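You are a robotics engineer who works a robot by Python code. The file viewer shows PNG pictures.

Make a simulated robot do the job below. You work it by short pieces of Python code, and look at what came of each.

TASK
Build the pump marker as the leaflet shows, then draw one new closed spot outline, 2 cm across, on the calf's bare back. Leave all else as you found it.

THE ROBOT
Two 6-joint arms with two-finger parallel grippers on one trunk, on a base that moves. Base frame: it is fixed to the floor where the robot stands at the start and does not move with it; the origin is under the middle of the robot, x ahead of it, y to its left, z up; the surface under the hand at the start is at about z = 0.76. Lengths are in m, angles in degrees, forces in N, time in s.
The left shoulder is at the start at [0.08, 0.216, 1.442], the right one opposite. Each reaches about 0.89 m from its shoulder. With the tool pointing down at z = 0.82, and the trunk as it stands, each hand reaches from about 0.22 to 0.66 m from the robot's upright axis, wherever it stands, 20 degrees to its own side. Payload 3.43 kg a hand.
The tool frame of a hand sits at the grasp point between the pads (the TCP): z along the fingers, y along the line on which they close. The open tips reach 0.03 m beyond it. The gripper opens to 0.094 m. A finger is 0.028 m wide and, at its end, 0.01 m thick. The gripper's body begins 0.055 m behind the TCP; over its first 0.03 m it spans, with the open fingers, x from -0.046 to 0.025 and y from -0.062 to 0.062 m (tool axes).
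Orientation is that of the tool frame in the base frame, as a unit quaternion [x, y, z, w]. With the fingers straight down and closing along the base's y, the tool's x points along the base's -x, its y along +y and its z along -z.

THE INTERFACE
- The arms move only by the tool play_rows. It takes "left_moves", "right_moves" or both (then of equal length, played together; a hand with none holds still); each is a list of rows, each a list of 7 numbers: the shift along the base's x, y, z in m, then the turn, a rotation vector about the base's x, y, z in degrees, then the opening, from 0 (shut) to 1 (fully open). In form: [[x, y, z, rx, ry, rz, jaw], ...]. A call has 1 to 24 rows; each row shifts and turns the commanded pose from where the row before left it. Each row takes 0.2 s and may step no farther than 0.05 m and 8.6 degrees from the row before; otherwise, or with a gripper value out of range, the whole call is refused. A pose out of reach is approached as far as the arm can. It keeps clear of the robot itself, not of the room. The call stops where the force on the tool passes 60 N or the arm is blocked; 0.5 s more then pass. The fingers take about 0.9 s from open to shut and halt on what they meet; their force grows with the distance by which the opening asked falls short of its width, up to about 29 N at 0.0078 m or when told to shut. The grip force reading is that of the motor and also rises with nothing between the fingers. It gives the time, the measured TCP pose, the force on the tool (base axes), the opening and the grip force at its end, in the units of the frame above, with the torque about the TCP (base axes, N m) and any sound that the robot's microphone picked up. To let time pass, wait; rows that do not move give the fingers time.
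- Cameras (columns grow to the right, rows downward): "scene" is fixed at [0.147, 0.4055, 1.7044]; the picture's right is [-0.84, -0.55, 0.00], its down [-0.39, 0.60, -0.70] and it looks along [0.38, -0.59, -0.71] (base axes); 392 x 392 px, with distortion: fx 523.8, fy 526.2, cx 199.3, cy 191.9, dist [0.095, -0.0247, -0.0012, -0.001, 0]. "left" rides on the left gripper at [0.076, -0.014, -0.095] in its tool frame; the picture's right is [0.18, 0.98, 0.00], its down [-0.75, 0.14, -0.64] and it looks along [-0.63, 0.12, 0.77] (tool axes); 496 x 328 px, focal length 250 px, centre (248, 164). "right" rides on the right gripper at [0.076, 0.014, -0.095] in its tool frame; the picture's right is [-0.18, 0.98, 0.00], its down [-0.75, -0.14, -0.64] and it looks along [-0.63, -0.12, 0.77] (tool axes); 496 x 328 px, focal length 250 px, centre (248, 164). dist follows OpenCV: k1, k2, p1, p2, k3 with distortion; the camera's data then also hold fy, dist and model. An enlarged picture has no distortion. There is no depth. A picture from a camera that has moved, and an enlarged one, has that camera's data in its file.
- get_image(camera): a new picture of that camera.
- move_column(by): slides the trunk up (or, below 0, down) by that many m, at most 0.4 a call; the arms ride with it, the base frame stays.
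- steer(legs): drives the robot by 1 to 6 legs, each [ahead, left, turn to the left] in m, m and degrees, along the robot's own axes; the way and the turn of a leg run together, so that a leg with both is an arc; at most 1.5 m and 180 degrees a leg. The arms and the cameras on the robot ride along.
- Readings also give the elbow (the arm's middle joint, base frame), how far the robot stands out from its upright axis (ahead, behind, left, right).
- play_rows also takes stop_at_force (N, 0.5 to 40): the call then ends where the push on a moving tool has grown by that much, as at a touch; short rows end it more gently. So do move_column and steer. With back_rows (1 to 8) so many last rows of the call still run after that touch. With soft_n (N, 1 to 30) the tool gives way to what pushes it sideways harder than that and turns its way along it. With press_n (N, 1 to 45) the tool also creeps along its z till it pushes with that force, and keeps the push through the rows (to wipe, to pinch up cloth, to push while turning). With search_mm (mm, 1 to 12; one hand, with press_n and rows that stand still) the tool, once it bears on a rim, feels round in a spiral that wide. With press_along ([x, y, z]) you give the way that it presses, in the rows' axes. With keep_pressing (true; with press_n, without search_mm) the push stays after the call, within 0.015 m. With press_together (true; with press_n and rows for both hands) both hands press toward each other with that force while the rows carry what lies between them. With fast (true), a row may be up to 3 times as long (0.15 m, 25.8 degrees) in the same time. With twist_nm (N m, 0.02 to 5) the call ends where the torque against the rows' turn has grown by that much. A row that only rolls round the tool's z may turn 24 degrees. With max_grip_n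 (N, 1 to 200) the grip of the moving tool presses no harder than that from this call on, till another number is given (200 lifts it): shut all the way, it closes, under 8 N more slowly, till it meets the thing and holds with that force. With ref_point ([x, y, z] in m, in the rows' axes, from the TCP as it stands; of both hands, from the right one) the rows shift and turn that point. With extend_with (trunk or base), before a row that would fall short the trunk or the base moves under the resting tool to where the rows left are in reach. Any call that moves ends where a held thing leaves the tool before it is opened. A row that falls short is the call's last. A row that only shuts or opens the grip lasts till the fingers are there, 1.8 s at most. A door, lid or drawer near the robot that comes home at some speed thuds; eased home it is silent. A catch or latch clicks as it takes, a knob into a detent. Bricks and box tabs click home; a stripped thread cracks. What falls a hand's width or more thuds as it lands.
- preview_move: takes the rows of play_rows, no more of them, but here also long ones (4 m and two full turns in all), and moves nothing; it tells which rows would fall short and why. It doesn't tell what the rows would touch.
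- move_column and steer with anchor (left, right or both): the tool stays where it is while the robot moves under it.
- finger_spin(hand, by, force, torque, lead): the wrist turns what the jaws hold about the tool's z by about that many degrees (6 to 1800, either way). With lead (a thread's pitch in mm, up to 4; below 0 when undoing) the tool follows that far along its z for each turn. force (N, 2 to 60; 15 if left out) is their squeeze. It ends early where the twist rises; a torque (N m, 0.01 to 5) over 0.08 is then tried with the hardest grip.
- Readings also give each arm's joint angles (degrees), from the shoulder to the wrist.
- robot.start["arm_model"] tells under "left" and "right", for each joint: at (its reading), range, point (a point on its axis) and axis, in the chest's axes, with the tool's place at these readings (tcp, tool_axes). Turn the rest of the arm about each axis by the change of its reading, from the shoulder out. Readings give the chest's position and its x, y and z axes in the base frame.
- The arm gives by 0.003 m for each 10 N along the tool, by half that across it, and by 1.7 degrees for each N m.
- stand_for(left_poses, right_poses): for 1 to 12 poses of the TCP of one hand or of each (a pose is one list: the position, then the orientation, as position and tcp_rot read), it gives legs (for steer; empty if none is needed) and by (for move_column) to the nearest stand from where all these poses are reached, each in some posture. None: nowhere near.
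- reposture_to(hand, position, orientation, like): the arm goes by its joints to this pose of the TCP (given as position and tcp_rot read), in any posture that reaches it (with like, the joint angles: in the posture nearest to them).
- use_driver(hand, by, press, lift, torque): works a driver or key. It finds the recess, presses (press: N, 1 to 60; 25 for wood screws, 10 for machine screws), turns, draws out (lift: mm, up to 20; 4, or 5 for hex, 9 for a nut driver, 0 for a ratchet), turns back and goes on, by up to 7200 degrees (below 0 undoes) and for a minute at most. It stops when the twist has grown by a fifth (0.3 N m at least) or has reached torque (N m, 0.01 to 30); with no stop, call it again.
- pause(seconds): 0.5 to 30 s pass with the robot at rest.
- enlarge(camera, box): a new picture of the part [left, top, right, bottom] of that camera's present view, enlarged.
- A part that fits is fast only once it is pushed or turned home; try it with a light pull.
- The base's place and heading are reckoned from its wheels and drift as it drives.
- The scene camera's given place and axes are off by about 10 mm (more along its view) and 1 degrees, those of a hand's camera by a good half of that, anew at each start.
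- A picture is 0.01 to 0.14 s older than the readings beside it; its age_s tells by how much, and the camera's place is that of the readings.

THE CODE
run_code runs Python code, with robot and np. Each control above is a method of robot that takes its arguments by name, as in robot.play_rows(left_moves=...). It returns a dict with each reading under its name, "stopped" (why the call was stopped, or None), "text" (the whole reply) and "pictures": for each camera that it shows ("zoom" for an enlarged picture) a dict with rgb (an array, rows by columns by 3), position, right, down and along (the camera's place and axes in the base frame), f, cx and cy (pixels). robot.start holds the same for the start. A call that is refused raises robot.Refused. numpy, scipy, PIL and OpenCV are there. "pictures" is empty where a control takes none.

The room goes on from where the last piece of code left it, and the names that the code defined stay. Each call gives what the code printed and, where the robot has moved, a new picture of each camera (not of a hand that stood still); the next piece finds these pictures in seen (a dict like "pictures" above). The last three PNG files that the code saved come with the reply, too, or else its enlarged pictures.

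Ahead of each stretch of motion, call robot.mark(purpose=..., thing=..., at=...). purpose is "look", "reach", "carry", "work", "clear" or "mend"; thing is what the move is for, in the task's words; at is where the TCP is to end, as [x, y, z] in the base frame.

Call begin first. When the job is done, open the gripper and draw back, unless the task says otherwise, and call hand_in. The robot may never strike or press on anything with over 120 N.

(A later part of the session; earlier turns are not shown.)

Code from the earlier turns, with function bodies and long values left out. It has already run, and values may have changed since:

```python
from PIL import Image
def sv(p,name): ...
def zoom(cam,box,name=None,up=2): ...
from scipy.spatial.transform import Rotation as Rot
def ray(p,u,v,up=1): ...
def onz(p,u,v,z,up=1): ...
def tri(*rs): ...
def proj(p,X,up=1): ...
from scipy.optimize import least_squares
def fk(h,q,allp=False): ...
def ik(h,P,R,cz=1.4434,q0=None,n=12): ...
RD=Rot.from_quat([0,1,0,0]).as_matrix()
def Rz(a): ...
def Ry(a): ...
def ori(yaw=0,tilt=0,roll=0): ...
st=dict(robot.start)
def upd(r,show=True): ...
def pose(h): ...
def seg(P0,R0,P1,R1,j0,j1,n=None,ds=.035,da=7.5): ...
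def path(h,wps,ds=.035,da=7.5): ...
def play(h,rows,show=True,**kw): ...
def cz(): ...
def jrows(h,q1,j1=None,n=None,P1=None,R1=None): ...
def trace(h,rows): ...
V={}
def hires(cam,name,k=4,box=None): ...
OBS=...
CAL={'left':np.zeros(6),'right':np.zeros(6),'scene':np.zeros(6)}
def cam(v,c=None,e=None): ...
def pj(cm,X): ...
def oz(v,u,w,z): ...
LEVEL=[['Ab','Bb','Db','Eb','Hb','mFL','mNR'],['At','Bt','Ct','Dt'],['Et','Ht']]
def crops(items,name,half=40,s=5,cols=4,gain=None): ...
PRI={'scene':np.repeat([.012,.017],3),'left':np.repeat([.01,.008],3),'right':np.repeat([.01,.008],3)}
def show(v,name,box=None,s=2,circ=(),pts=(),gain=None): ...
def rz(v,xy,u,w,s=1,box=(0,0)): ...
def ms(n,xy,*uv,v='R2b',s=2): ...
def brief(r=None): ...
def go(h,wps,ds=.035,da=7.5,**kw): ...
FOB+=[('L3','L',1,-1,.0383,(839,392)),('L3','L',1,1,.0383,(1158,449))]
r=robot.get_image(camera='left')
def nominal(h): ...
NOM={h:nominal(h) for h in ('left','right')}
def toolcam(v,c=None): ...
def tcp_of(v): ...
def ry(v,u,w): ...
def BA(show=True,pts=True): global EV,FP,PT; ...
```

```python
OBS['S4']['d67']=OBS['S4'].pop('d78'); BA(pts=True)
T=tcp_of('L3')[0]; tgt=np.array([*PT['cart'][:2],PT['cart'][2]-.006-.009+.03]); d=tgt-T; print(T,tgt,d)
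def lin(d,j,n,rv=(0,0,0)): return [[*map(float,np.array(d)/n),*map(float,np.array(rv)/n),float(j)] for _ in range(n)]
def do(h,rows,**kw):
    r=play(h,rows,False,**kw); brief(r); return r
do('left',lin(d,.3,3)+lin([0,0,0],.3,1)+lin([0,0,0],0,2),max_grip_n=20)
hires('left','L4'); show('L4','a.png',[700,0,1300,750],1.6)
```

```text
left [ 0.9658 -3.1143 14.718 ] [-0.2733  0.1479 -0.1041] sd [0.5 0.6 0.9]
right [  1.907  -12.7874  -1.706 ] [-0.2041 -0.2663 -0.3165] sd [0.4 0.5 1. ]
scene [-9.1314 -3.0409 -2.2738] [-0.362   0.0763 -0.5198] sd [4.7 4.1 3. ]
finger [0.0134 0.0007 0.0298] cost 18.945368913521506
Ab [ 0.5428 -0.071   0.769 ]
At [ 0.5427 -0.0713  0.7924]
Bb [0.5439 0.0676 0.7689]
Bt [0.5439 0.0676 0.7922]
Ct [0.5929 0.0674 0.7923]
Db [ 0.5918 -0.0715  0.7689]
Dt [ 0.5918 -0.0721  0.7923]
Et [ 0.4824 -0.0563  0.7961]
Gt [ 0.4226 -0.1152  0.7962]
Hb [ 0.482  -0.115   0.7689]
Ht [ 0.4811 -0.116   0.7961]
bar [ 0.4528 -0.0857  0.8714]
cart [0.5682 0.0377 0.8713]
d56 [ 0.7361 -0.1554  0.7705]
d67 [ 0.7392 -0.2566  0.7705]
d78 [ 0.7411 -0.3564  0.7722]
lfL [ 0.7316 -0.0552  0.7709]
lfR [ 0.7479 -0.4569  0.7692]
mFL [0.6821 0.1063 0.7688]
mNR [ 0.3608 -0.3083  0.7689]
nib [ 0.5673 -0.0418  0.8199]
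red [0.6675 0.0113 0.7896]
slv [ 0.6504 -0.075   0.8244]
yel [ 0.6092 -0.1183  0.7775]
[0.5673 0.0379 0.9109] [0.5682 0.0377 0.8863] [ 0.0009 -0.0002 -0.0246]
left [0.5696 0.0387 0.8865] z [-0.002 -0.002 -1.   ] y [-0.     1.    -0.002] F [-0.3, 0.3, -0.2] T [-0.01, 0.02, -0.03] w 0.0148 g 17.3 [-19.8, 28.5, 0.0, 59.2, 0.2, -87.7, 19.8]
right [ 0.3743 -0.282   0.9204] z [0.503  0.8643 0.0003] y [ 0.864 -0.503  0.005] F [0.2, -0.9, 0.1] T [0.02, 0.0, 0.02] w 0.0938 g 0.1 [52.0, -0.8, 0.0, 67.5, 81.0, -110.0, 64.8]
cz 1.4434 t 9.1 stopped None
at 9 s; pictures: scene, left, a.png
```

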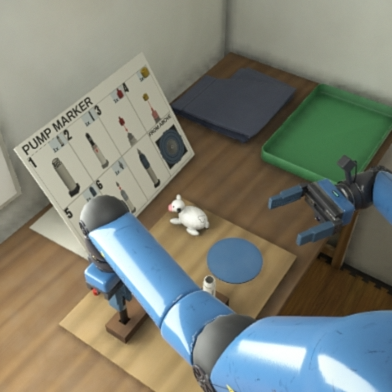

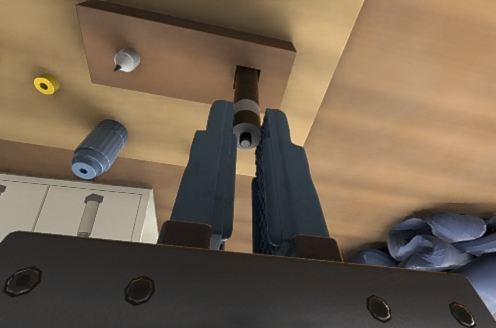

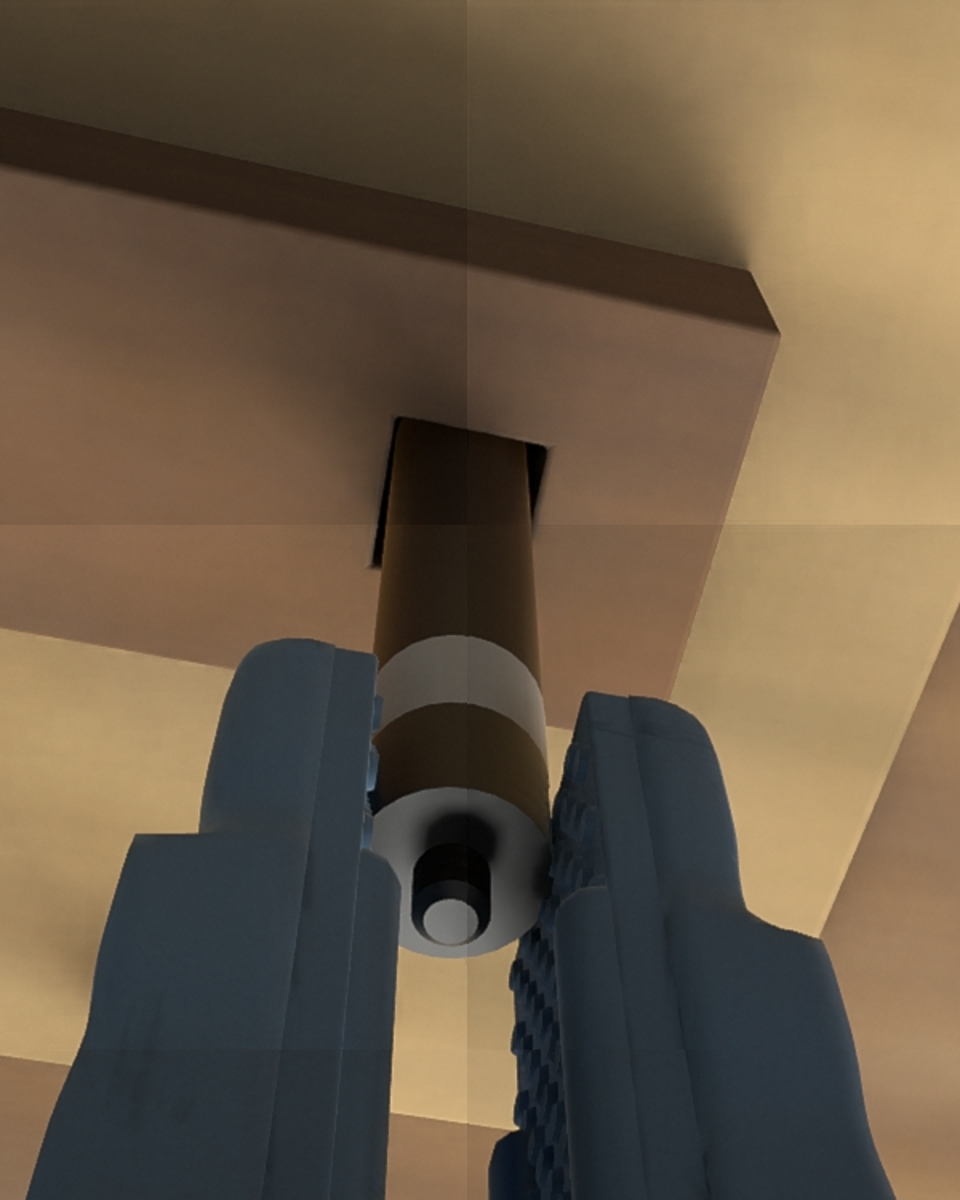

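```python
B=PT['bar'].copy(); P=pose('left')[0]
wps=[(P+[0,0,.04],RD,0,2),([.53,0,.975],RD),([.48,-.056,.996],RD),([B[0]+.001,B[1]+.0008,.996],RD,0,2)]
print(robot.preview_move(left_moves=path('left',wps))['text'])
robot.mark(purpose='carry',thing='cartridge',at=[B[0],B[1],.903])
go('left',wps)
hires('left','L5'); hires('right','R5',k=6,box=[206,0,370,218]); sv(V['L5'],'a.png'); sv(V['R5'],'b.png')
```

```text
every row is in reach
left [ 0.4541 -0.0838  0.9971] z [-0.     0.004 -1.   ] y [-0.002  1.     0.004] F [0.2, -0.4, -1.1] T [0.01, -0.01, -0.01] w 0.0148 g 17.5 [-38.7, 22.1, 0.0, 89.4, 0.0, -111.7, 38.7]
right [ 0.3741 -0.2822  0.9204] z [0.503  0.8643 0.0003] y [ 0.864 -0.503  0.005] F [0.0, 0.1, -0.2] T [0.0, -0.01, 0.01] w 0.0938 g 0.2 [52.0, -0.8, 0.0, 67.5, 81.0, -110.0, 64.8]
cz 1.4434 t 11.6 stopped None
at 12 s; pictures: scene, right, left, a.png, b.png
```

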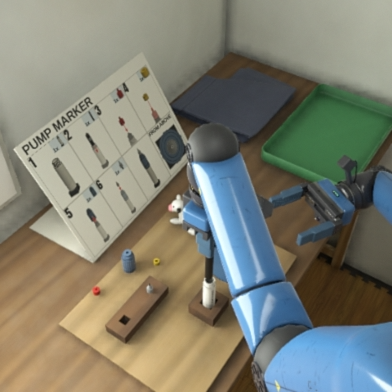

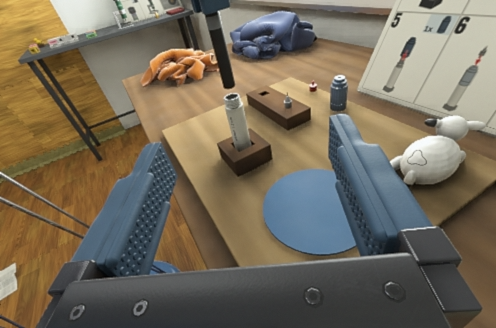

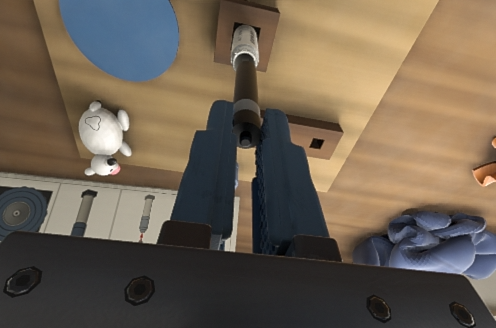

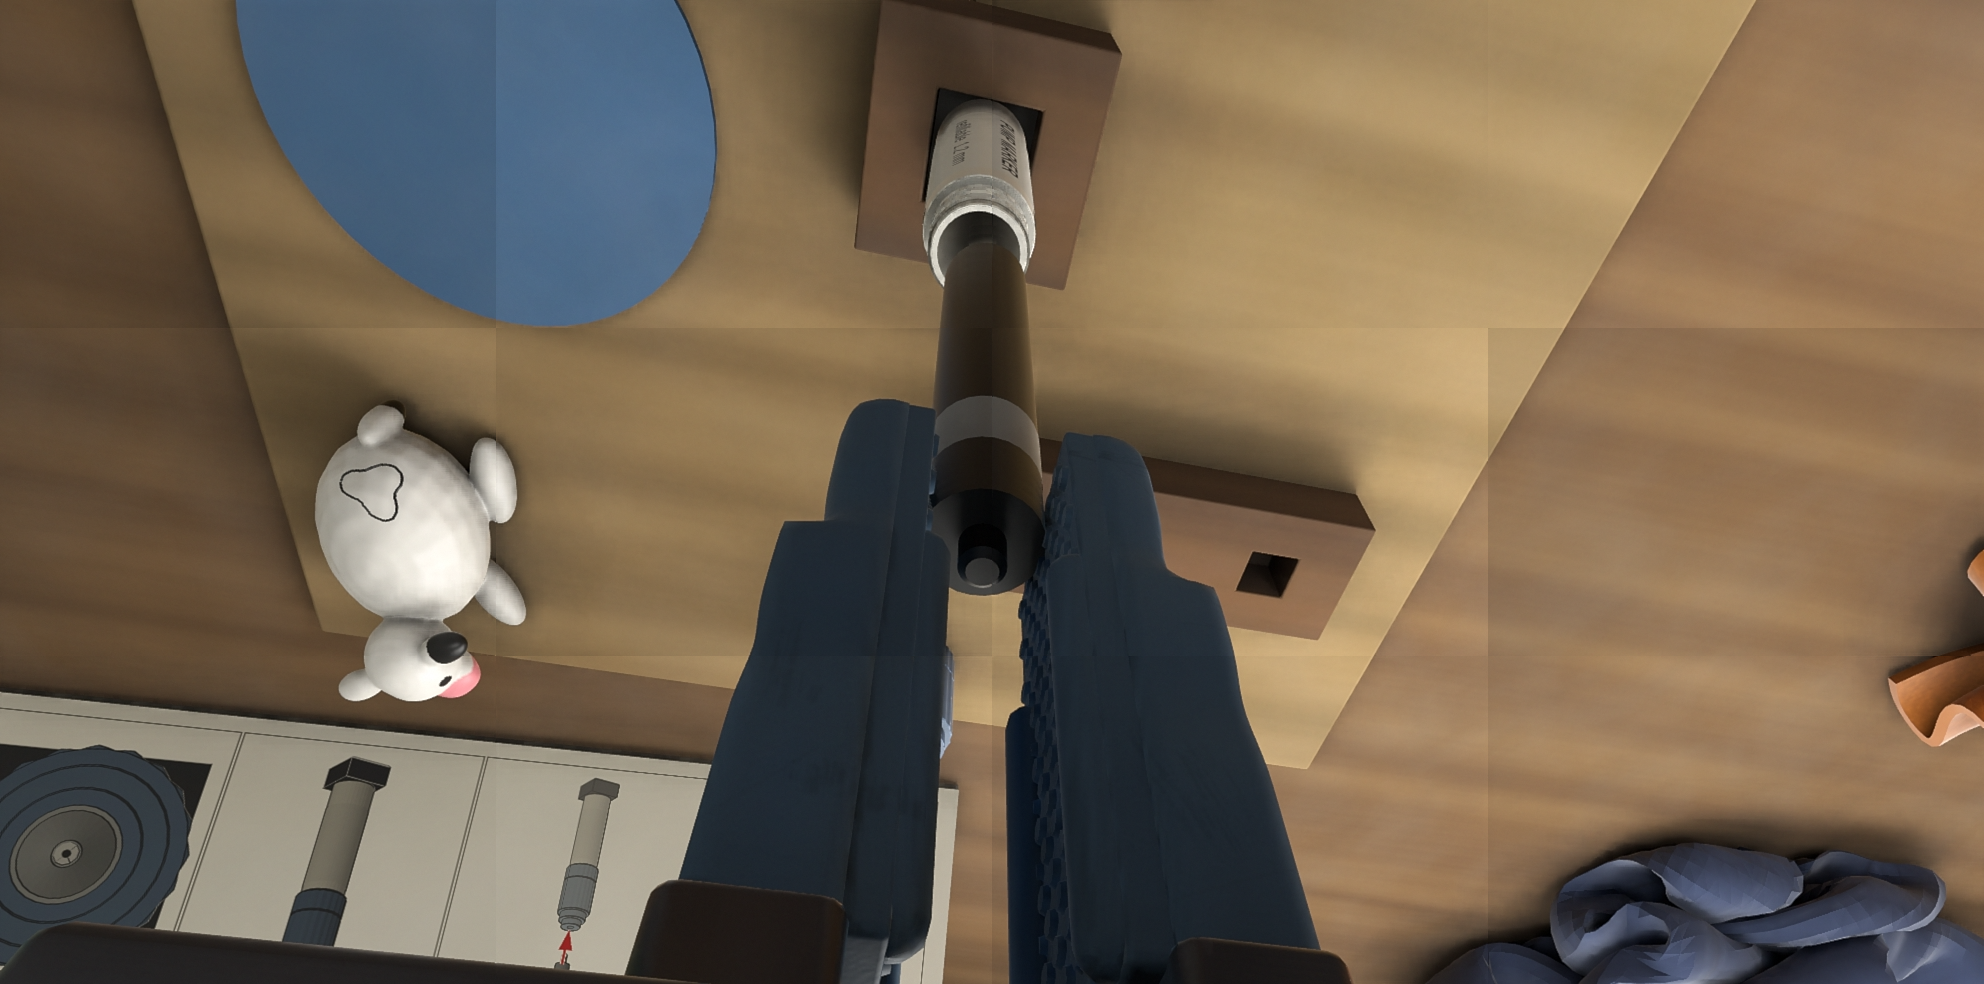

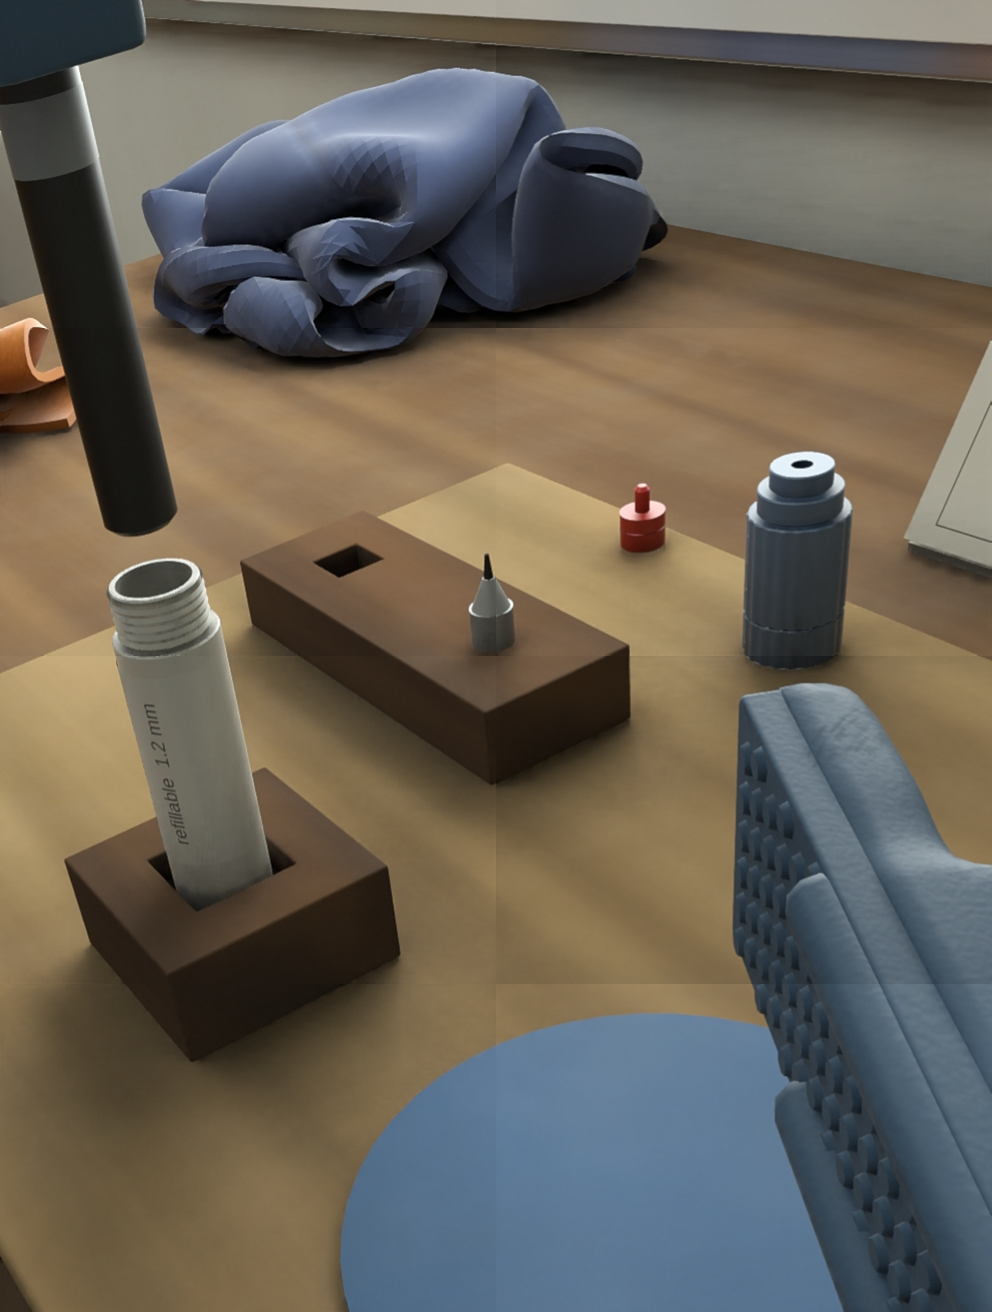

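```python
def tie(v,ref):
    for k in ('position','right','down','along'): V[v][k]=V[ref][k]
    EV[v]=EV.get(ref)
OBS['L5']=dict(Ht=(854,248),Et=(1063,290),Ft=(1122,54),Fb=(1110,34),Bt=(1376,530),Bb=(1356,494),Ct=(1318,640),mFL=(1307,769),d67=(485,757.5),d78=(242.5,733))
OBS['R2'].update(Ft=(868,577),Fb=(886,632)); LEVEL[2].append('Ft'); LEVEL[0].append('Fb')
BA(); tie('R5','R2'); hires('left','L5b',k=6,box=[205,20,287,129]); tie('L5b','L5'); B=PT['bar'].copy(); print(tcp_of('L5'))
def side(ims,name):
    ims=[Image.open(i).copy() for i in ims]; out=Image.new('RGB',(sum(i.width for i in ims),max(i.height for i in ims))); x=0
    for i in ims: out.paste(i,(x,0)); x+=i.width
    out.save(name)
def two(vs,X,name='a.png',half=110,s=4,**kw):
    o=[]
    for i,v in enumerate(vs):
        u,w=pj(cam(v,e=EV.get(v)),X).astype(int); show(v,f'/tmp/t{i}.png',[u-half,w-half,u+half,w+half],s,**kw); o.append((u-half,w-half))
    side([f'/tmp/t{i}.png' for i in range(len(vs))],name); print('origins',o); return o
O=two(['L5b','R5'],B+[0,0,.008],circ=[(B,.0085),(B+[0,0,.016],.008),(B-[0,0,.012],.012)])
```

```text
fres L0 L -1 -1 [-0.5  2.7]
left [ 0.8802 -3.1634 14.4957] [-0.3158  0.1783 -0.0635] sd [0.4 0.5 0.9]
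right [  1.9533 -12.8121  -1.8243] [-0.2227 -0.2788 -0.3239] sd [0.4 0.5 1. ]
scene [-7.0877 -3.8539 -2.5836] [-0.4019 -0.0314 -0.5094] sd [3.9 3.8 2.8]
finger [0.0135 0.0008 0.0298] cost 21.695651617883648
Ab [ 0.5429 -0.0711  0.7688]
At [ 0.5426 -0.0714  0.7923]
Bb [0.5439 0.0676 0.7687]
Bt [0.5439 0.0677 0.7921]
Ct [0.593  0.0675 0.7922]
Db [ 0.592  -0.0715  0.7687]
Dt [ 0.5918 -0.0722  0.7922]
Et [ 0.4823 -0.0565  0.7959]
Fb [ 0.4227 -0.0563  0.7687]
Ft [ 0.4228 -0.0559  0.7959]
Gt [ 0.4226 -0.1153  0.796 ]
Hb [ 0.4822 -0.1149  0.7687]
Ht [ 0.4814 -0.1161  0.796 ]
bar [ 0.4528 -0.0858  0.8713]
cart [0.5682 0.0377 0.8712]
d56 [ 0.7361 -0.1555  0.7705]
d67 [ 0.7398 -0.2565  0.7702]
d78 [ 0.7418 -0.3563  0.7715]
lfL [ 0.7319 -0.0552  0.7706]
lfR [ 0.7487 -0.457   0.7685]
mFL [0.6824 0.1063 0.7685]
mNR [ 0.3609 -0.3084  0.7687]
nib [ 0.5673 -0.0419  0.8198]
red [0.6677 0.0113 0.7894]
slv [ 0.6505 -0.0751  0.8244]
yel [ 0.6092 -0.1184  0.7774]
(array([ 0.4531, -0.0849,  0.9981]), array([[-1.    , -0.0024, -0.0018],
       [-0.0024,  1.    ,  0.0026],
       [ 0.0018,  0.0026, -1.    ]]))
origins [(np.int64(128), np.int64(176)), (np.int64(36), np.int64(436))]
at 12 s; pictures: t0.png, t1.png, a.png
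```

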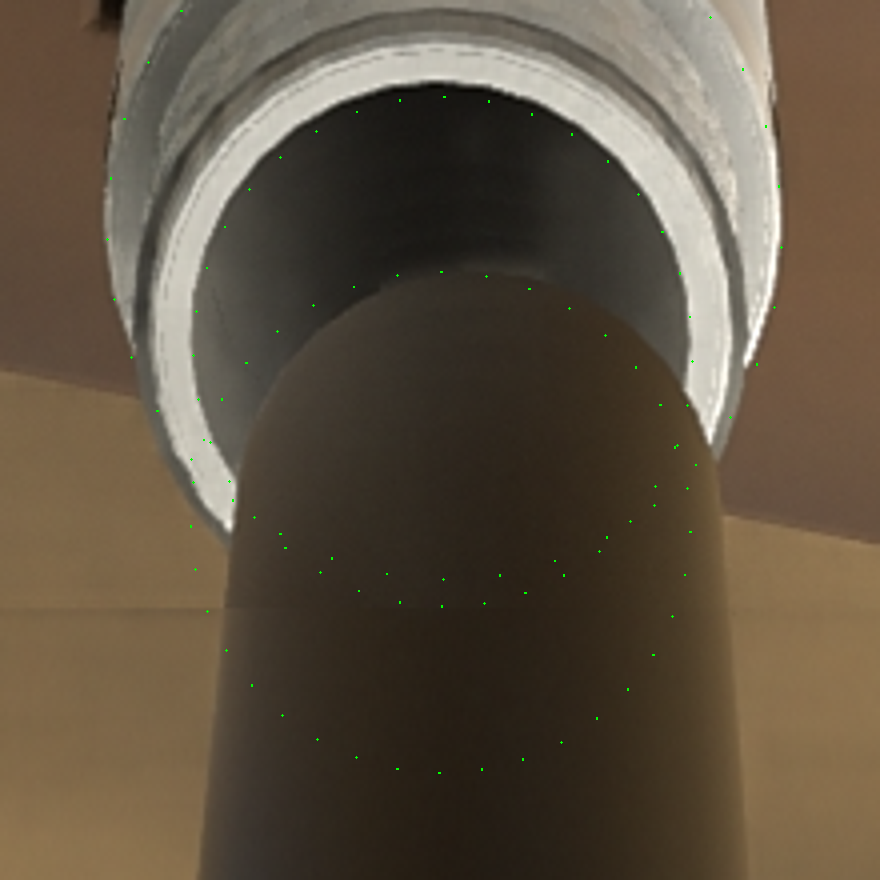

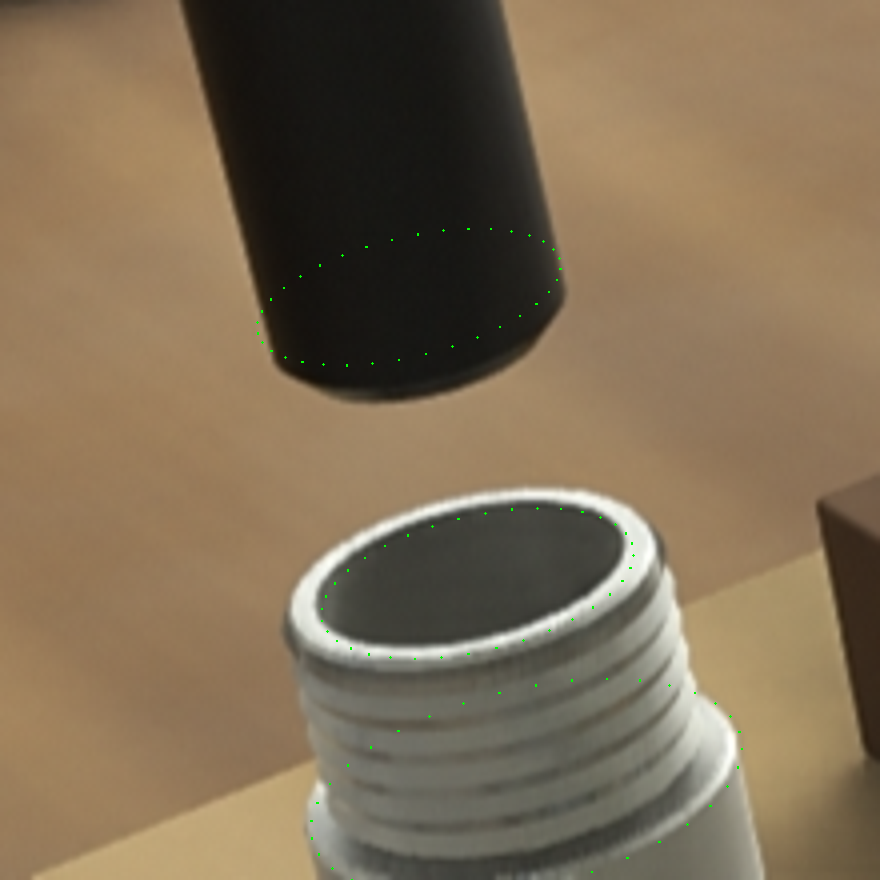

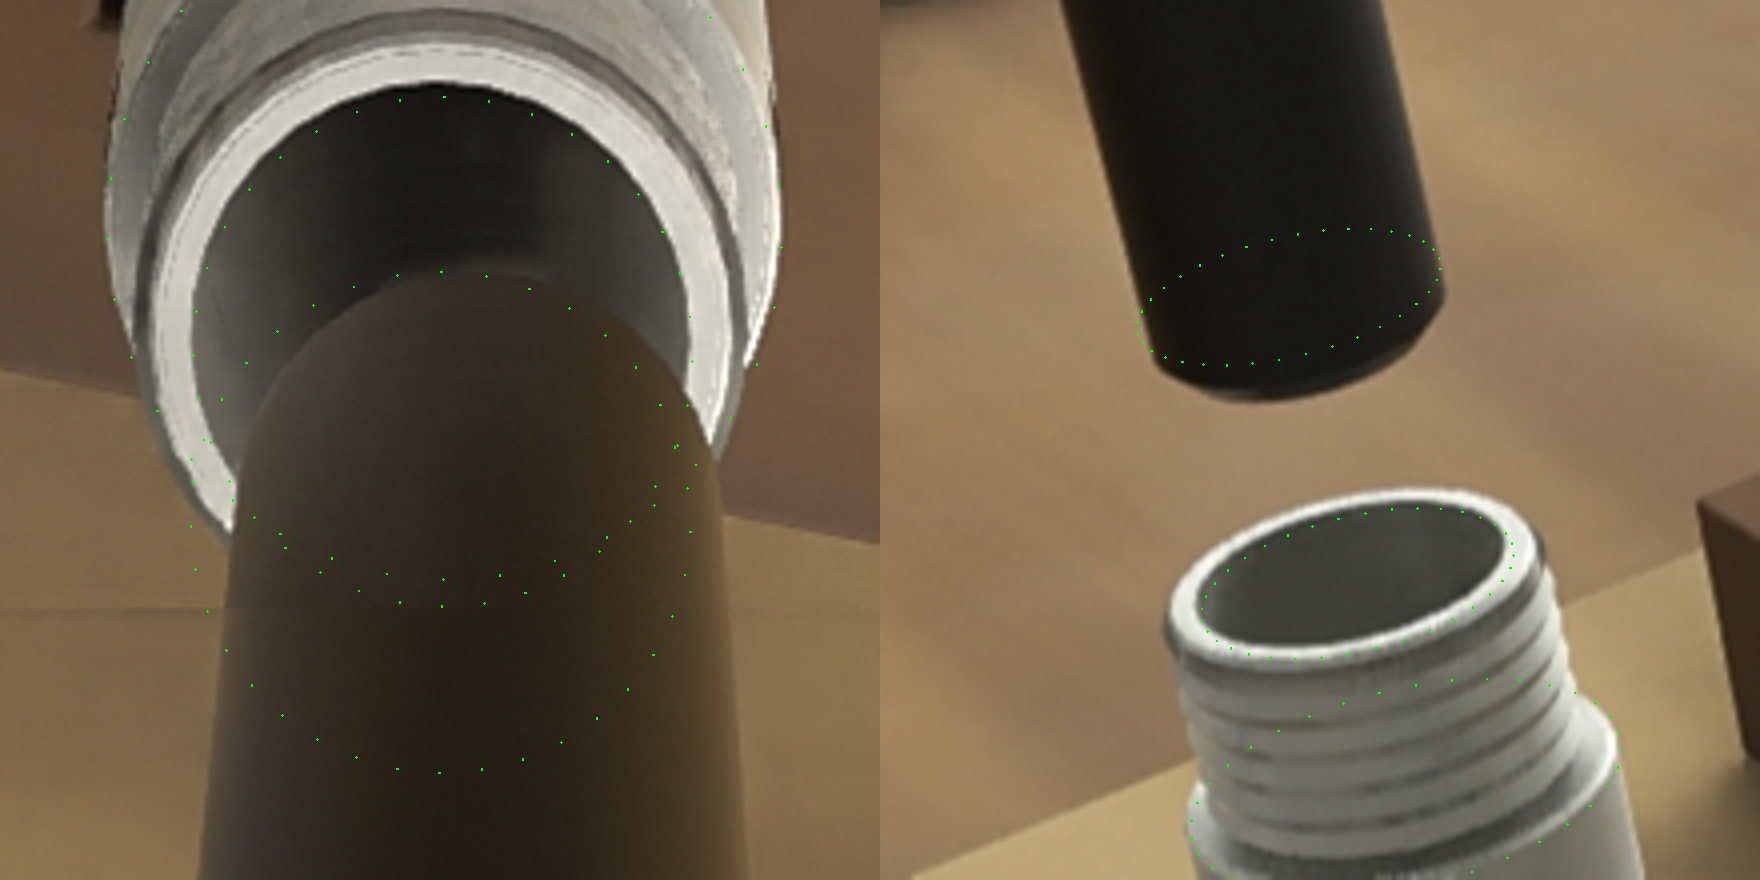

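```python
import io
def render(v,box=None,s=2,**kw):
    b=io.BytesIO(); b.name='x.png'; show(v,b,box,s,**kw); b.seek(0); return Image.open(b).copy()
def two(vs,X,name='a.png',half=110,s=4,**kw):
    o=[]; out=Image.new('RGB',(int(2*half*s)*len(vs),int(2*half*s)))
    for i,v in enumerate(vs):
        u,w=[int(a) for a in pj(cam(v,e=EV.get(v)),X)]; out.paste(render(v,[u-half,w-half,u+half,w+half],s,**kw),(i*int(2*half*s),0)); o.append((v,u-half-i*2*half,w-half,s))
    out.save(name); return o
def tr2(O,*uvs): return tri(*[ry(v,u0+uv[0]/s,w0+uv[1]/s) for (v,u0,w0,s),uv in zip(O,uvs) if uv is not None])
O=[('L5b',128,176,4),('R5',36,436,4)]
b,e=tr2(O,(440,335),(471,573)); c,e2=tr2(O,(479,518),(421,326)); print(b,e,c,e2); B=b; d=b-c; print(d)
if np.abs(d[:2]).max()<.003:
    do('left',lin([d[0],d[1],-.006],0,1)+lin([0,0,-.02],0,4),stop_at_force=3)
```

```text
[ 0.4521 -0.0862  0.8721] [0.0003, 0.0003] [ 0.4533 -0.0846  0.885 ] [0.0003, 0.0003]
[-0.0012 -0.0016 -0.0129]
left [ 0.4541 -0.0869  0.9706] z [-0.     0.004 -1.   ] y [-0.002  1.     0.004] F [-0.6, -0.3, -0.6] T [0.02, 0.02, 0.0] w 0.0148 g 16.7 [-39.0, 21.4, 0.0, 85.7, 0.0, -107.3, 39.0]
right [ 0.3742 -0.2819  0.9205] z [ 0.5041  0.8637 -0.0004] y [ 0.864 -0.504  0.006] F [-0.2, -0.3, 0.4] T [-0.01, -0.02, 0.02] w 0.0938 g 0.1 [52.0, -0.8, 0.0, 67.5, 81.0, -110.0, 64.8]
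cz 1.4434 t 13.1 stopped None
at 13 s; pictures: scene, right, left
```

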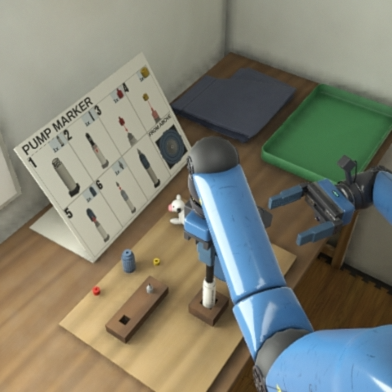

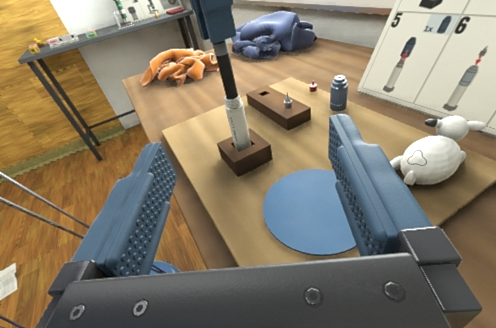

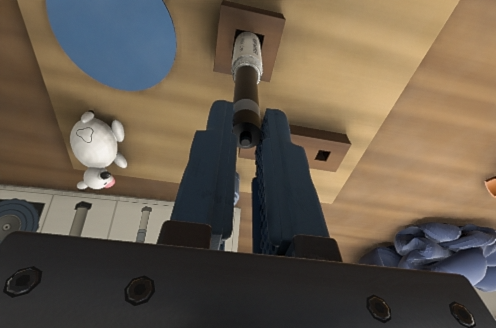

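```python
do('left',lin([0,0.0003,-.063],0,9)+lin([0,0,-.009],0,9),stop_at_force=6)
hires('left','L6',k=6,box=[205,55,287,164]); hires('right','R6',k=6,box=[192,30,274,139]); tie('R6','R2')
O=two(['L6','R6'],B+[0,0,.008],half=150,s=3)
```

```text
left [ 0.4526 -0.0875  0.9037] z [-0.     0.004 -1.   ] y [-0.002  1.     0.004] F [0.0, 0.9, 0.6] T [-0.02, 0.01, -0.01] w 0.0148 g 17.6 [-39.0, 20.6, 0.0, 74.7, 0.0, -95.4, 39.0]
right [ 0.3739 -0.2819  0.9204] z [ 0.5041  0.8637 -0.0004] y [ 0.864 -0.504  0.006] F [0.3, 0.2, 0.3] T [0.0, -0.01, -0.03] w 0.0938 g 0.1 [52.1, -0.9, 0.0, 67.6, 81.0, -110.0, 64.8]
cz 1.4434 t 18.0 stopped stopped in row 18 (left hand): the force on the tool changed by as much as was asked; the commanded pose now lies on the row's line, as far along as the tool got
  > stopped in row 18 (left hand): the force on the tool changed by as much as was asked; the commanded pose now lies on the row's line, as far along as the tool got
at 18 s; pictures: scene, left, a.png
```

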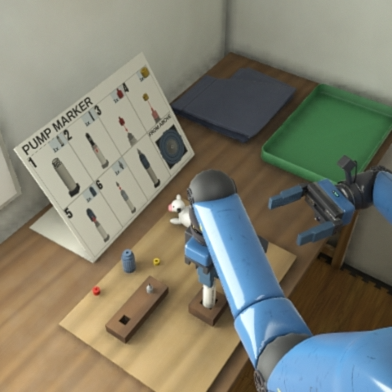

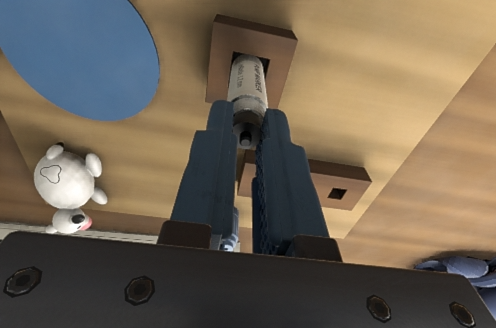

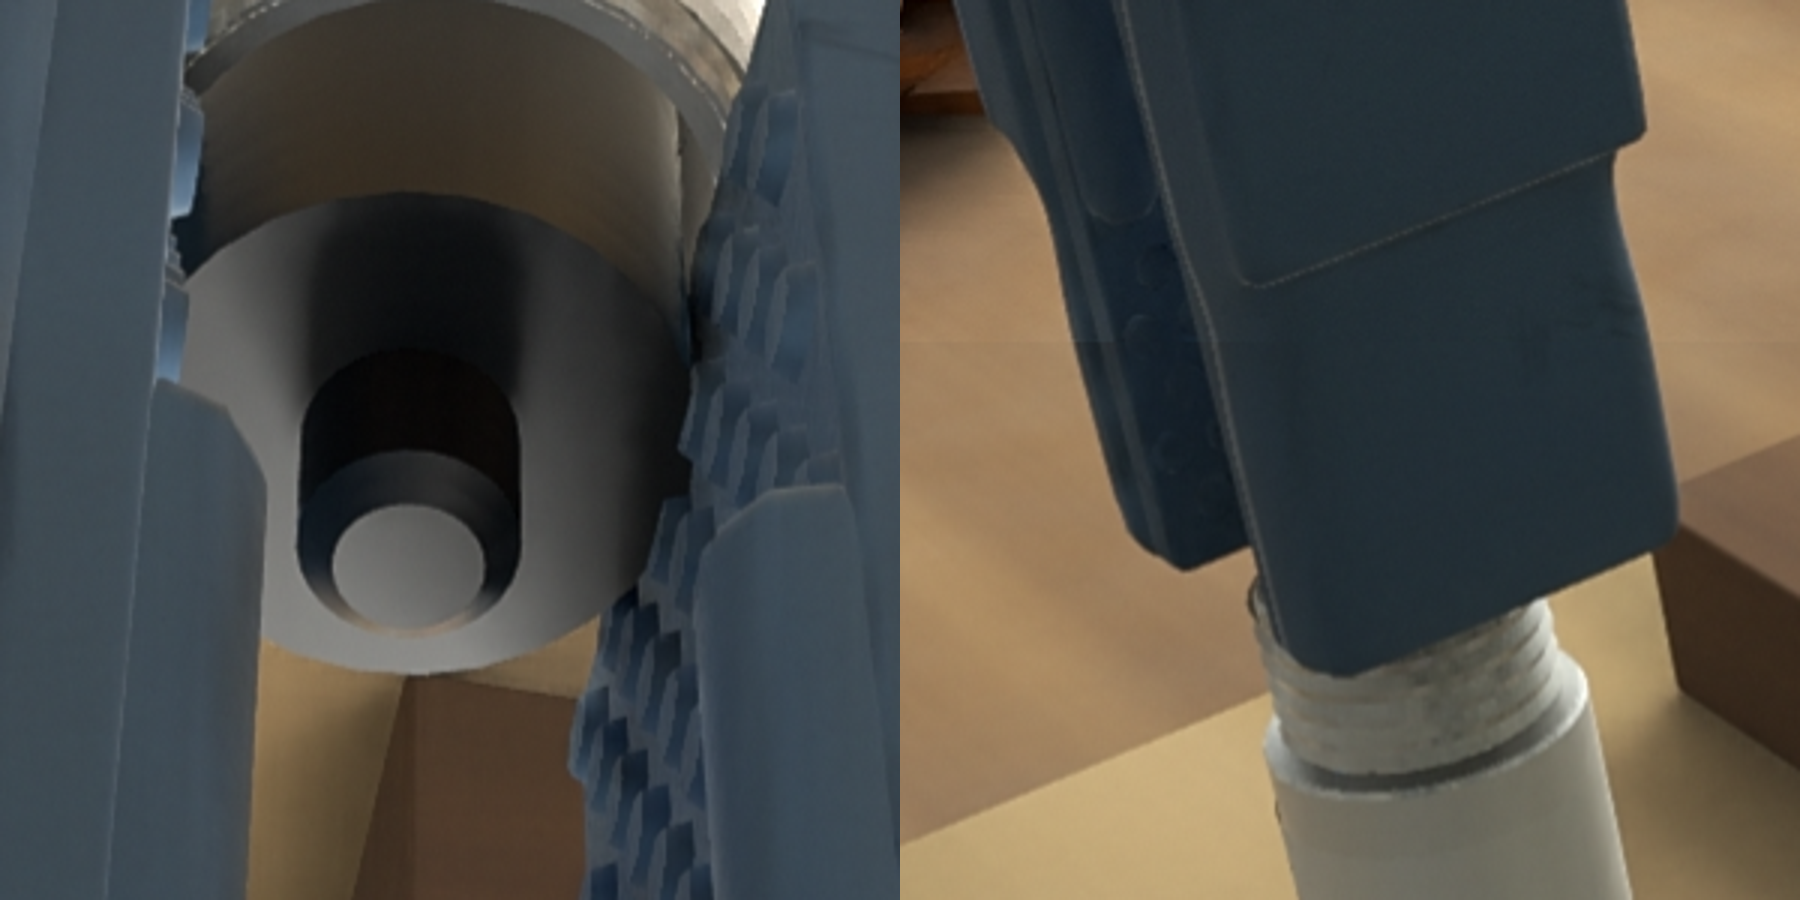

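```python
def ikb(h,P,R,base,q0=None,n=8):
    x,y,a,c=base; return ik(h,Rz(-a)@(np.array(P)-[x,y,0]),Rz(-a)@R,c,q0,n)
TG=dict(red=[.668,.011,.80],yel=[.609,-.118,.80],slv=[.65,-.075,.815],slvup=[.6,-.08,.93],B91=[.452,-.086,.913],B96=[.452,-.086,.965],nib=[.567,-.042,.822])
for base in [(0,0,-30,1.42),(0,0,-35,1.42),(0.02,0,-30,1.42),(0,-.05,-30,1.42),(0,0,-40,1.4434),(0.03,-.03,-30,1.4434),(.08,-.1,0,1.42)]:
    print(base,{n:[(int(q[3]),int(q[5])) for q in ikb('left',P,RD,base,[-10,30,0,60,0,-90,30])] for n,P in TG.items()}, ikb('right',*pose('right'),base,st['right_joint angles']))
print(robot.stand_for(left_poses=[[*P,0,1,0,0] for P in TG.values()],right_poses=[[*st['right_position'],*st['right_tcp_rot']]])['text'])
```

```text
(0, 0, -30, 1.42) {'red': [(45, -75)], 'yel': [(46, -75)], 'slv': [(44, -76)], 'slvup': [(83, -104)], 'B91': [(106, -107)], 'B96': [], 'nib': [(75, -88)]} [array([  7.,  11.,   0.,  58.,  88., -96.,  68.])]
(0, 0, -35, 1.42) {'red': [(51, -77)], 'yel': [(53, -78)], 'slv': [(52, -79)], 'slvup': [(88, -105)], 'B91': [(109, -108)], 'B96': [], 'nib': [(79, -89)]} [array([  1.,  15.,   0.,  52.,  88., -95.,  66.])]
(0.02, 0, -30, 1.42) {'red': [(53, -78)], 'yel': [(53, -78)], 'slv': [(52, -79)], 'slvup': [(87, -105)], 'B91': [(108, -108)], 'B96': [], 'nib': [(79, -89)]} [array([  9.,   8.,   0.,  62.,  87., -98.,  69.])]
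(0, -0.05, -30, 1.42) {'red': [(49, -77)], 'yel': [(55, -79)], 'slv': [(52, -79)], 'slvup': [(88, -106)], 'B91': [(111, -108)], 'B96': [], 'nib': [(79, -89)]} [array([  1.,   6.,   0.,  64.,  90., -90.,  70.])]
(0, 0, -40, 1.4434) {'red': [(49, -74)], 'yel': [(52, -75)], 'slv': [(51, -76)], 'slvup': [(88, -103)], 'B91': [(109, -104)], 'B96': [(116, -113)], 'nib': [(78, -85)]} [array([ -5.,  24.,   0.,  33.,  87., -94.,  56.])]
(0.03, -0.03, -30, 1.4434) {'red': [(51, -75)], 'yel': [(54, -76)], 'slv': [(53, -77)], 'slvup': [(89, -103)], 'B91': [(109, -104)], 'B96': [(117, -113)], 'nib': [(79, -86)]} [array([  6.,   6.,   0.,  60.,  88., -95.,  65.])]
(0.08, -0.1, 0, 1.42) {'red': [(40, -73)], 'yel': [(46, -75)], 'slv': [(42, -75)], 'slvup': [(83, -104)], 'B91': [(107, -107)], 'B96': [], 'nib': [(74, -88)]} [array([  52.,  -22.,    0.,   91.,   82., -110.,   67.])]
legs: [[0.15, -0.15, 0.0], [0.0, 0.0, -30.0]]
by: 0.0
at 18 s; pictures: scene
```

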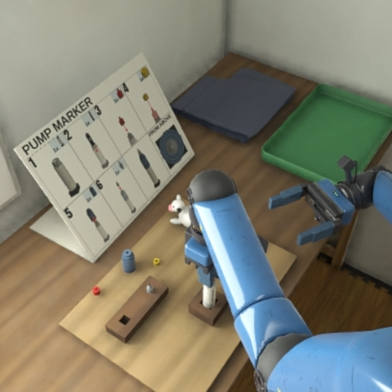

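```python
robot.mark(purpose='clear',thing='cartridge',at=[.453,-.086,.94])
play('left',lin([0,0,0],.35,1)+lin([0,0,.034],.35,2),False)
robot.mark(purpose='reach',thing='red valve',at=[.668,.011,.80])
go('left',[([.53,-.05,.94],RD,.35)])
r=robot.steer(legs=[[.0365,-.0215,-30]],anchor='both'); upd(r)
hires('left','L7'); hires('right','R7'); sv(V['L7'],'a.png'); sv(V['R7'],'b.png')
```

```text
left [ 0.5323 -0.0498  0.9403] z [ 0.002 -0.006 -1.   ] y [ 0.     1.    -0.006] F [-0.6, -0.2, -0.1] T [-0.02, 0.0, -0.01] w 0.0326 g 0.0 [-30.3, 28.2, 0.0, 69.4, 0.2, -97.4, 30.3]
right [ 0.3739 -0.2819  0.9204] z [ 0.5013  0.8653 -0.0002] y [ 0.865 -0.501  0.003] F [-0.2, 0.6, -0.7] T [0.01, -0.04, -0.01] w 0.0938 g 0.1 [52.1, -0.9, 0.0, 67.6, 81.0, -110.0, 64.7]
cz 1.4434 t 20.6 stopped None
time_s: 25.3
left_position: [0.5329, -0.0525, 0.9402]
left_tcp_rot: [0.004, 1.0, -0.001, 0.0]
left_contact_force: [0.2, -0.3, 0.1]
left_wrist_torque: [0.01, -0.04, 0.01]
left_width: 0.0326
left_grip_force: 0.1
left_joint angles: [2.9, 2.5, 0.0, 105.6, 0.1, -108.0, 26.9]
left_elbow: [0.257, 0.0934, 1.0829]
right_position: [0.3712, -0.2841, 0.9191]
right_tcp_rot: [0.613, 0.352, 0.616, -0.348]
right_contact_force: [-0.2, 0.2, 0.6]
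right_wrist_torque: [-0.02, 0.02, 0.0]
right_width: 0.0938
right_grip_force: 0.0
right_joint angles: [6.0, 5.4, 0.0, 60.1, 87.6, -95.2, 65.0]
right_elbow: [0.0468, -0.2963, 1.0845]
trunk travel left (down, up): [-0.774, 0.066]
robot x, y, heading: [0.0301, -0.0319, -30.4]
stands out: [0.494, 0.382, 0.367, 0.369]
chest position: [0.0303, -0.0311, 1.4417]
chest axes: [[0.8636, -0.5042, -0.0008], [0.5042, 0.8636, 0.0006], [0.0004, -0.0009, 1.0]]
at 25 s; pictures: scene, right, left, a.png, b.png
```

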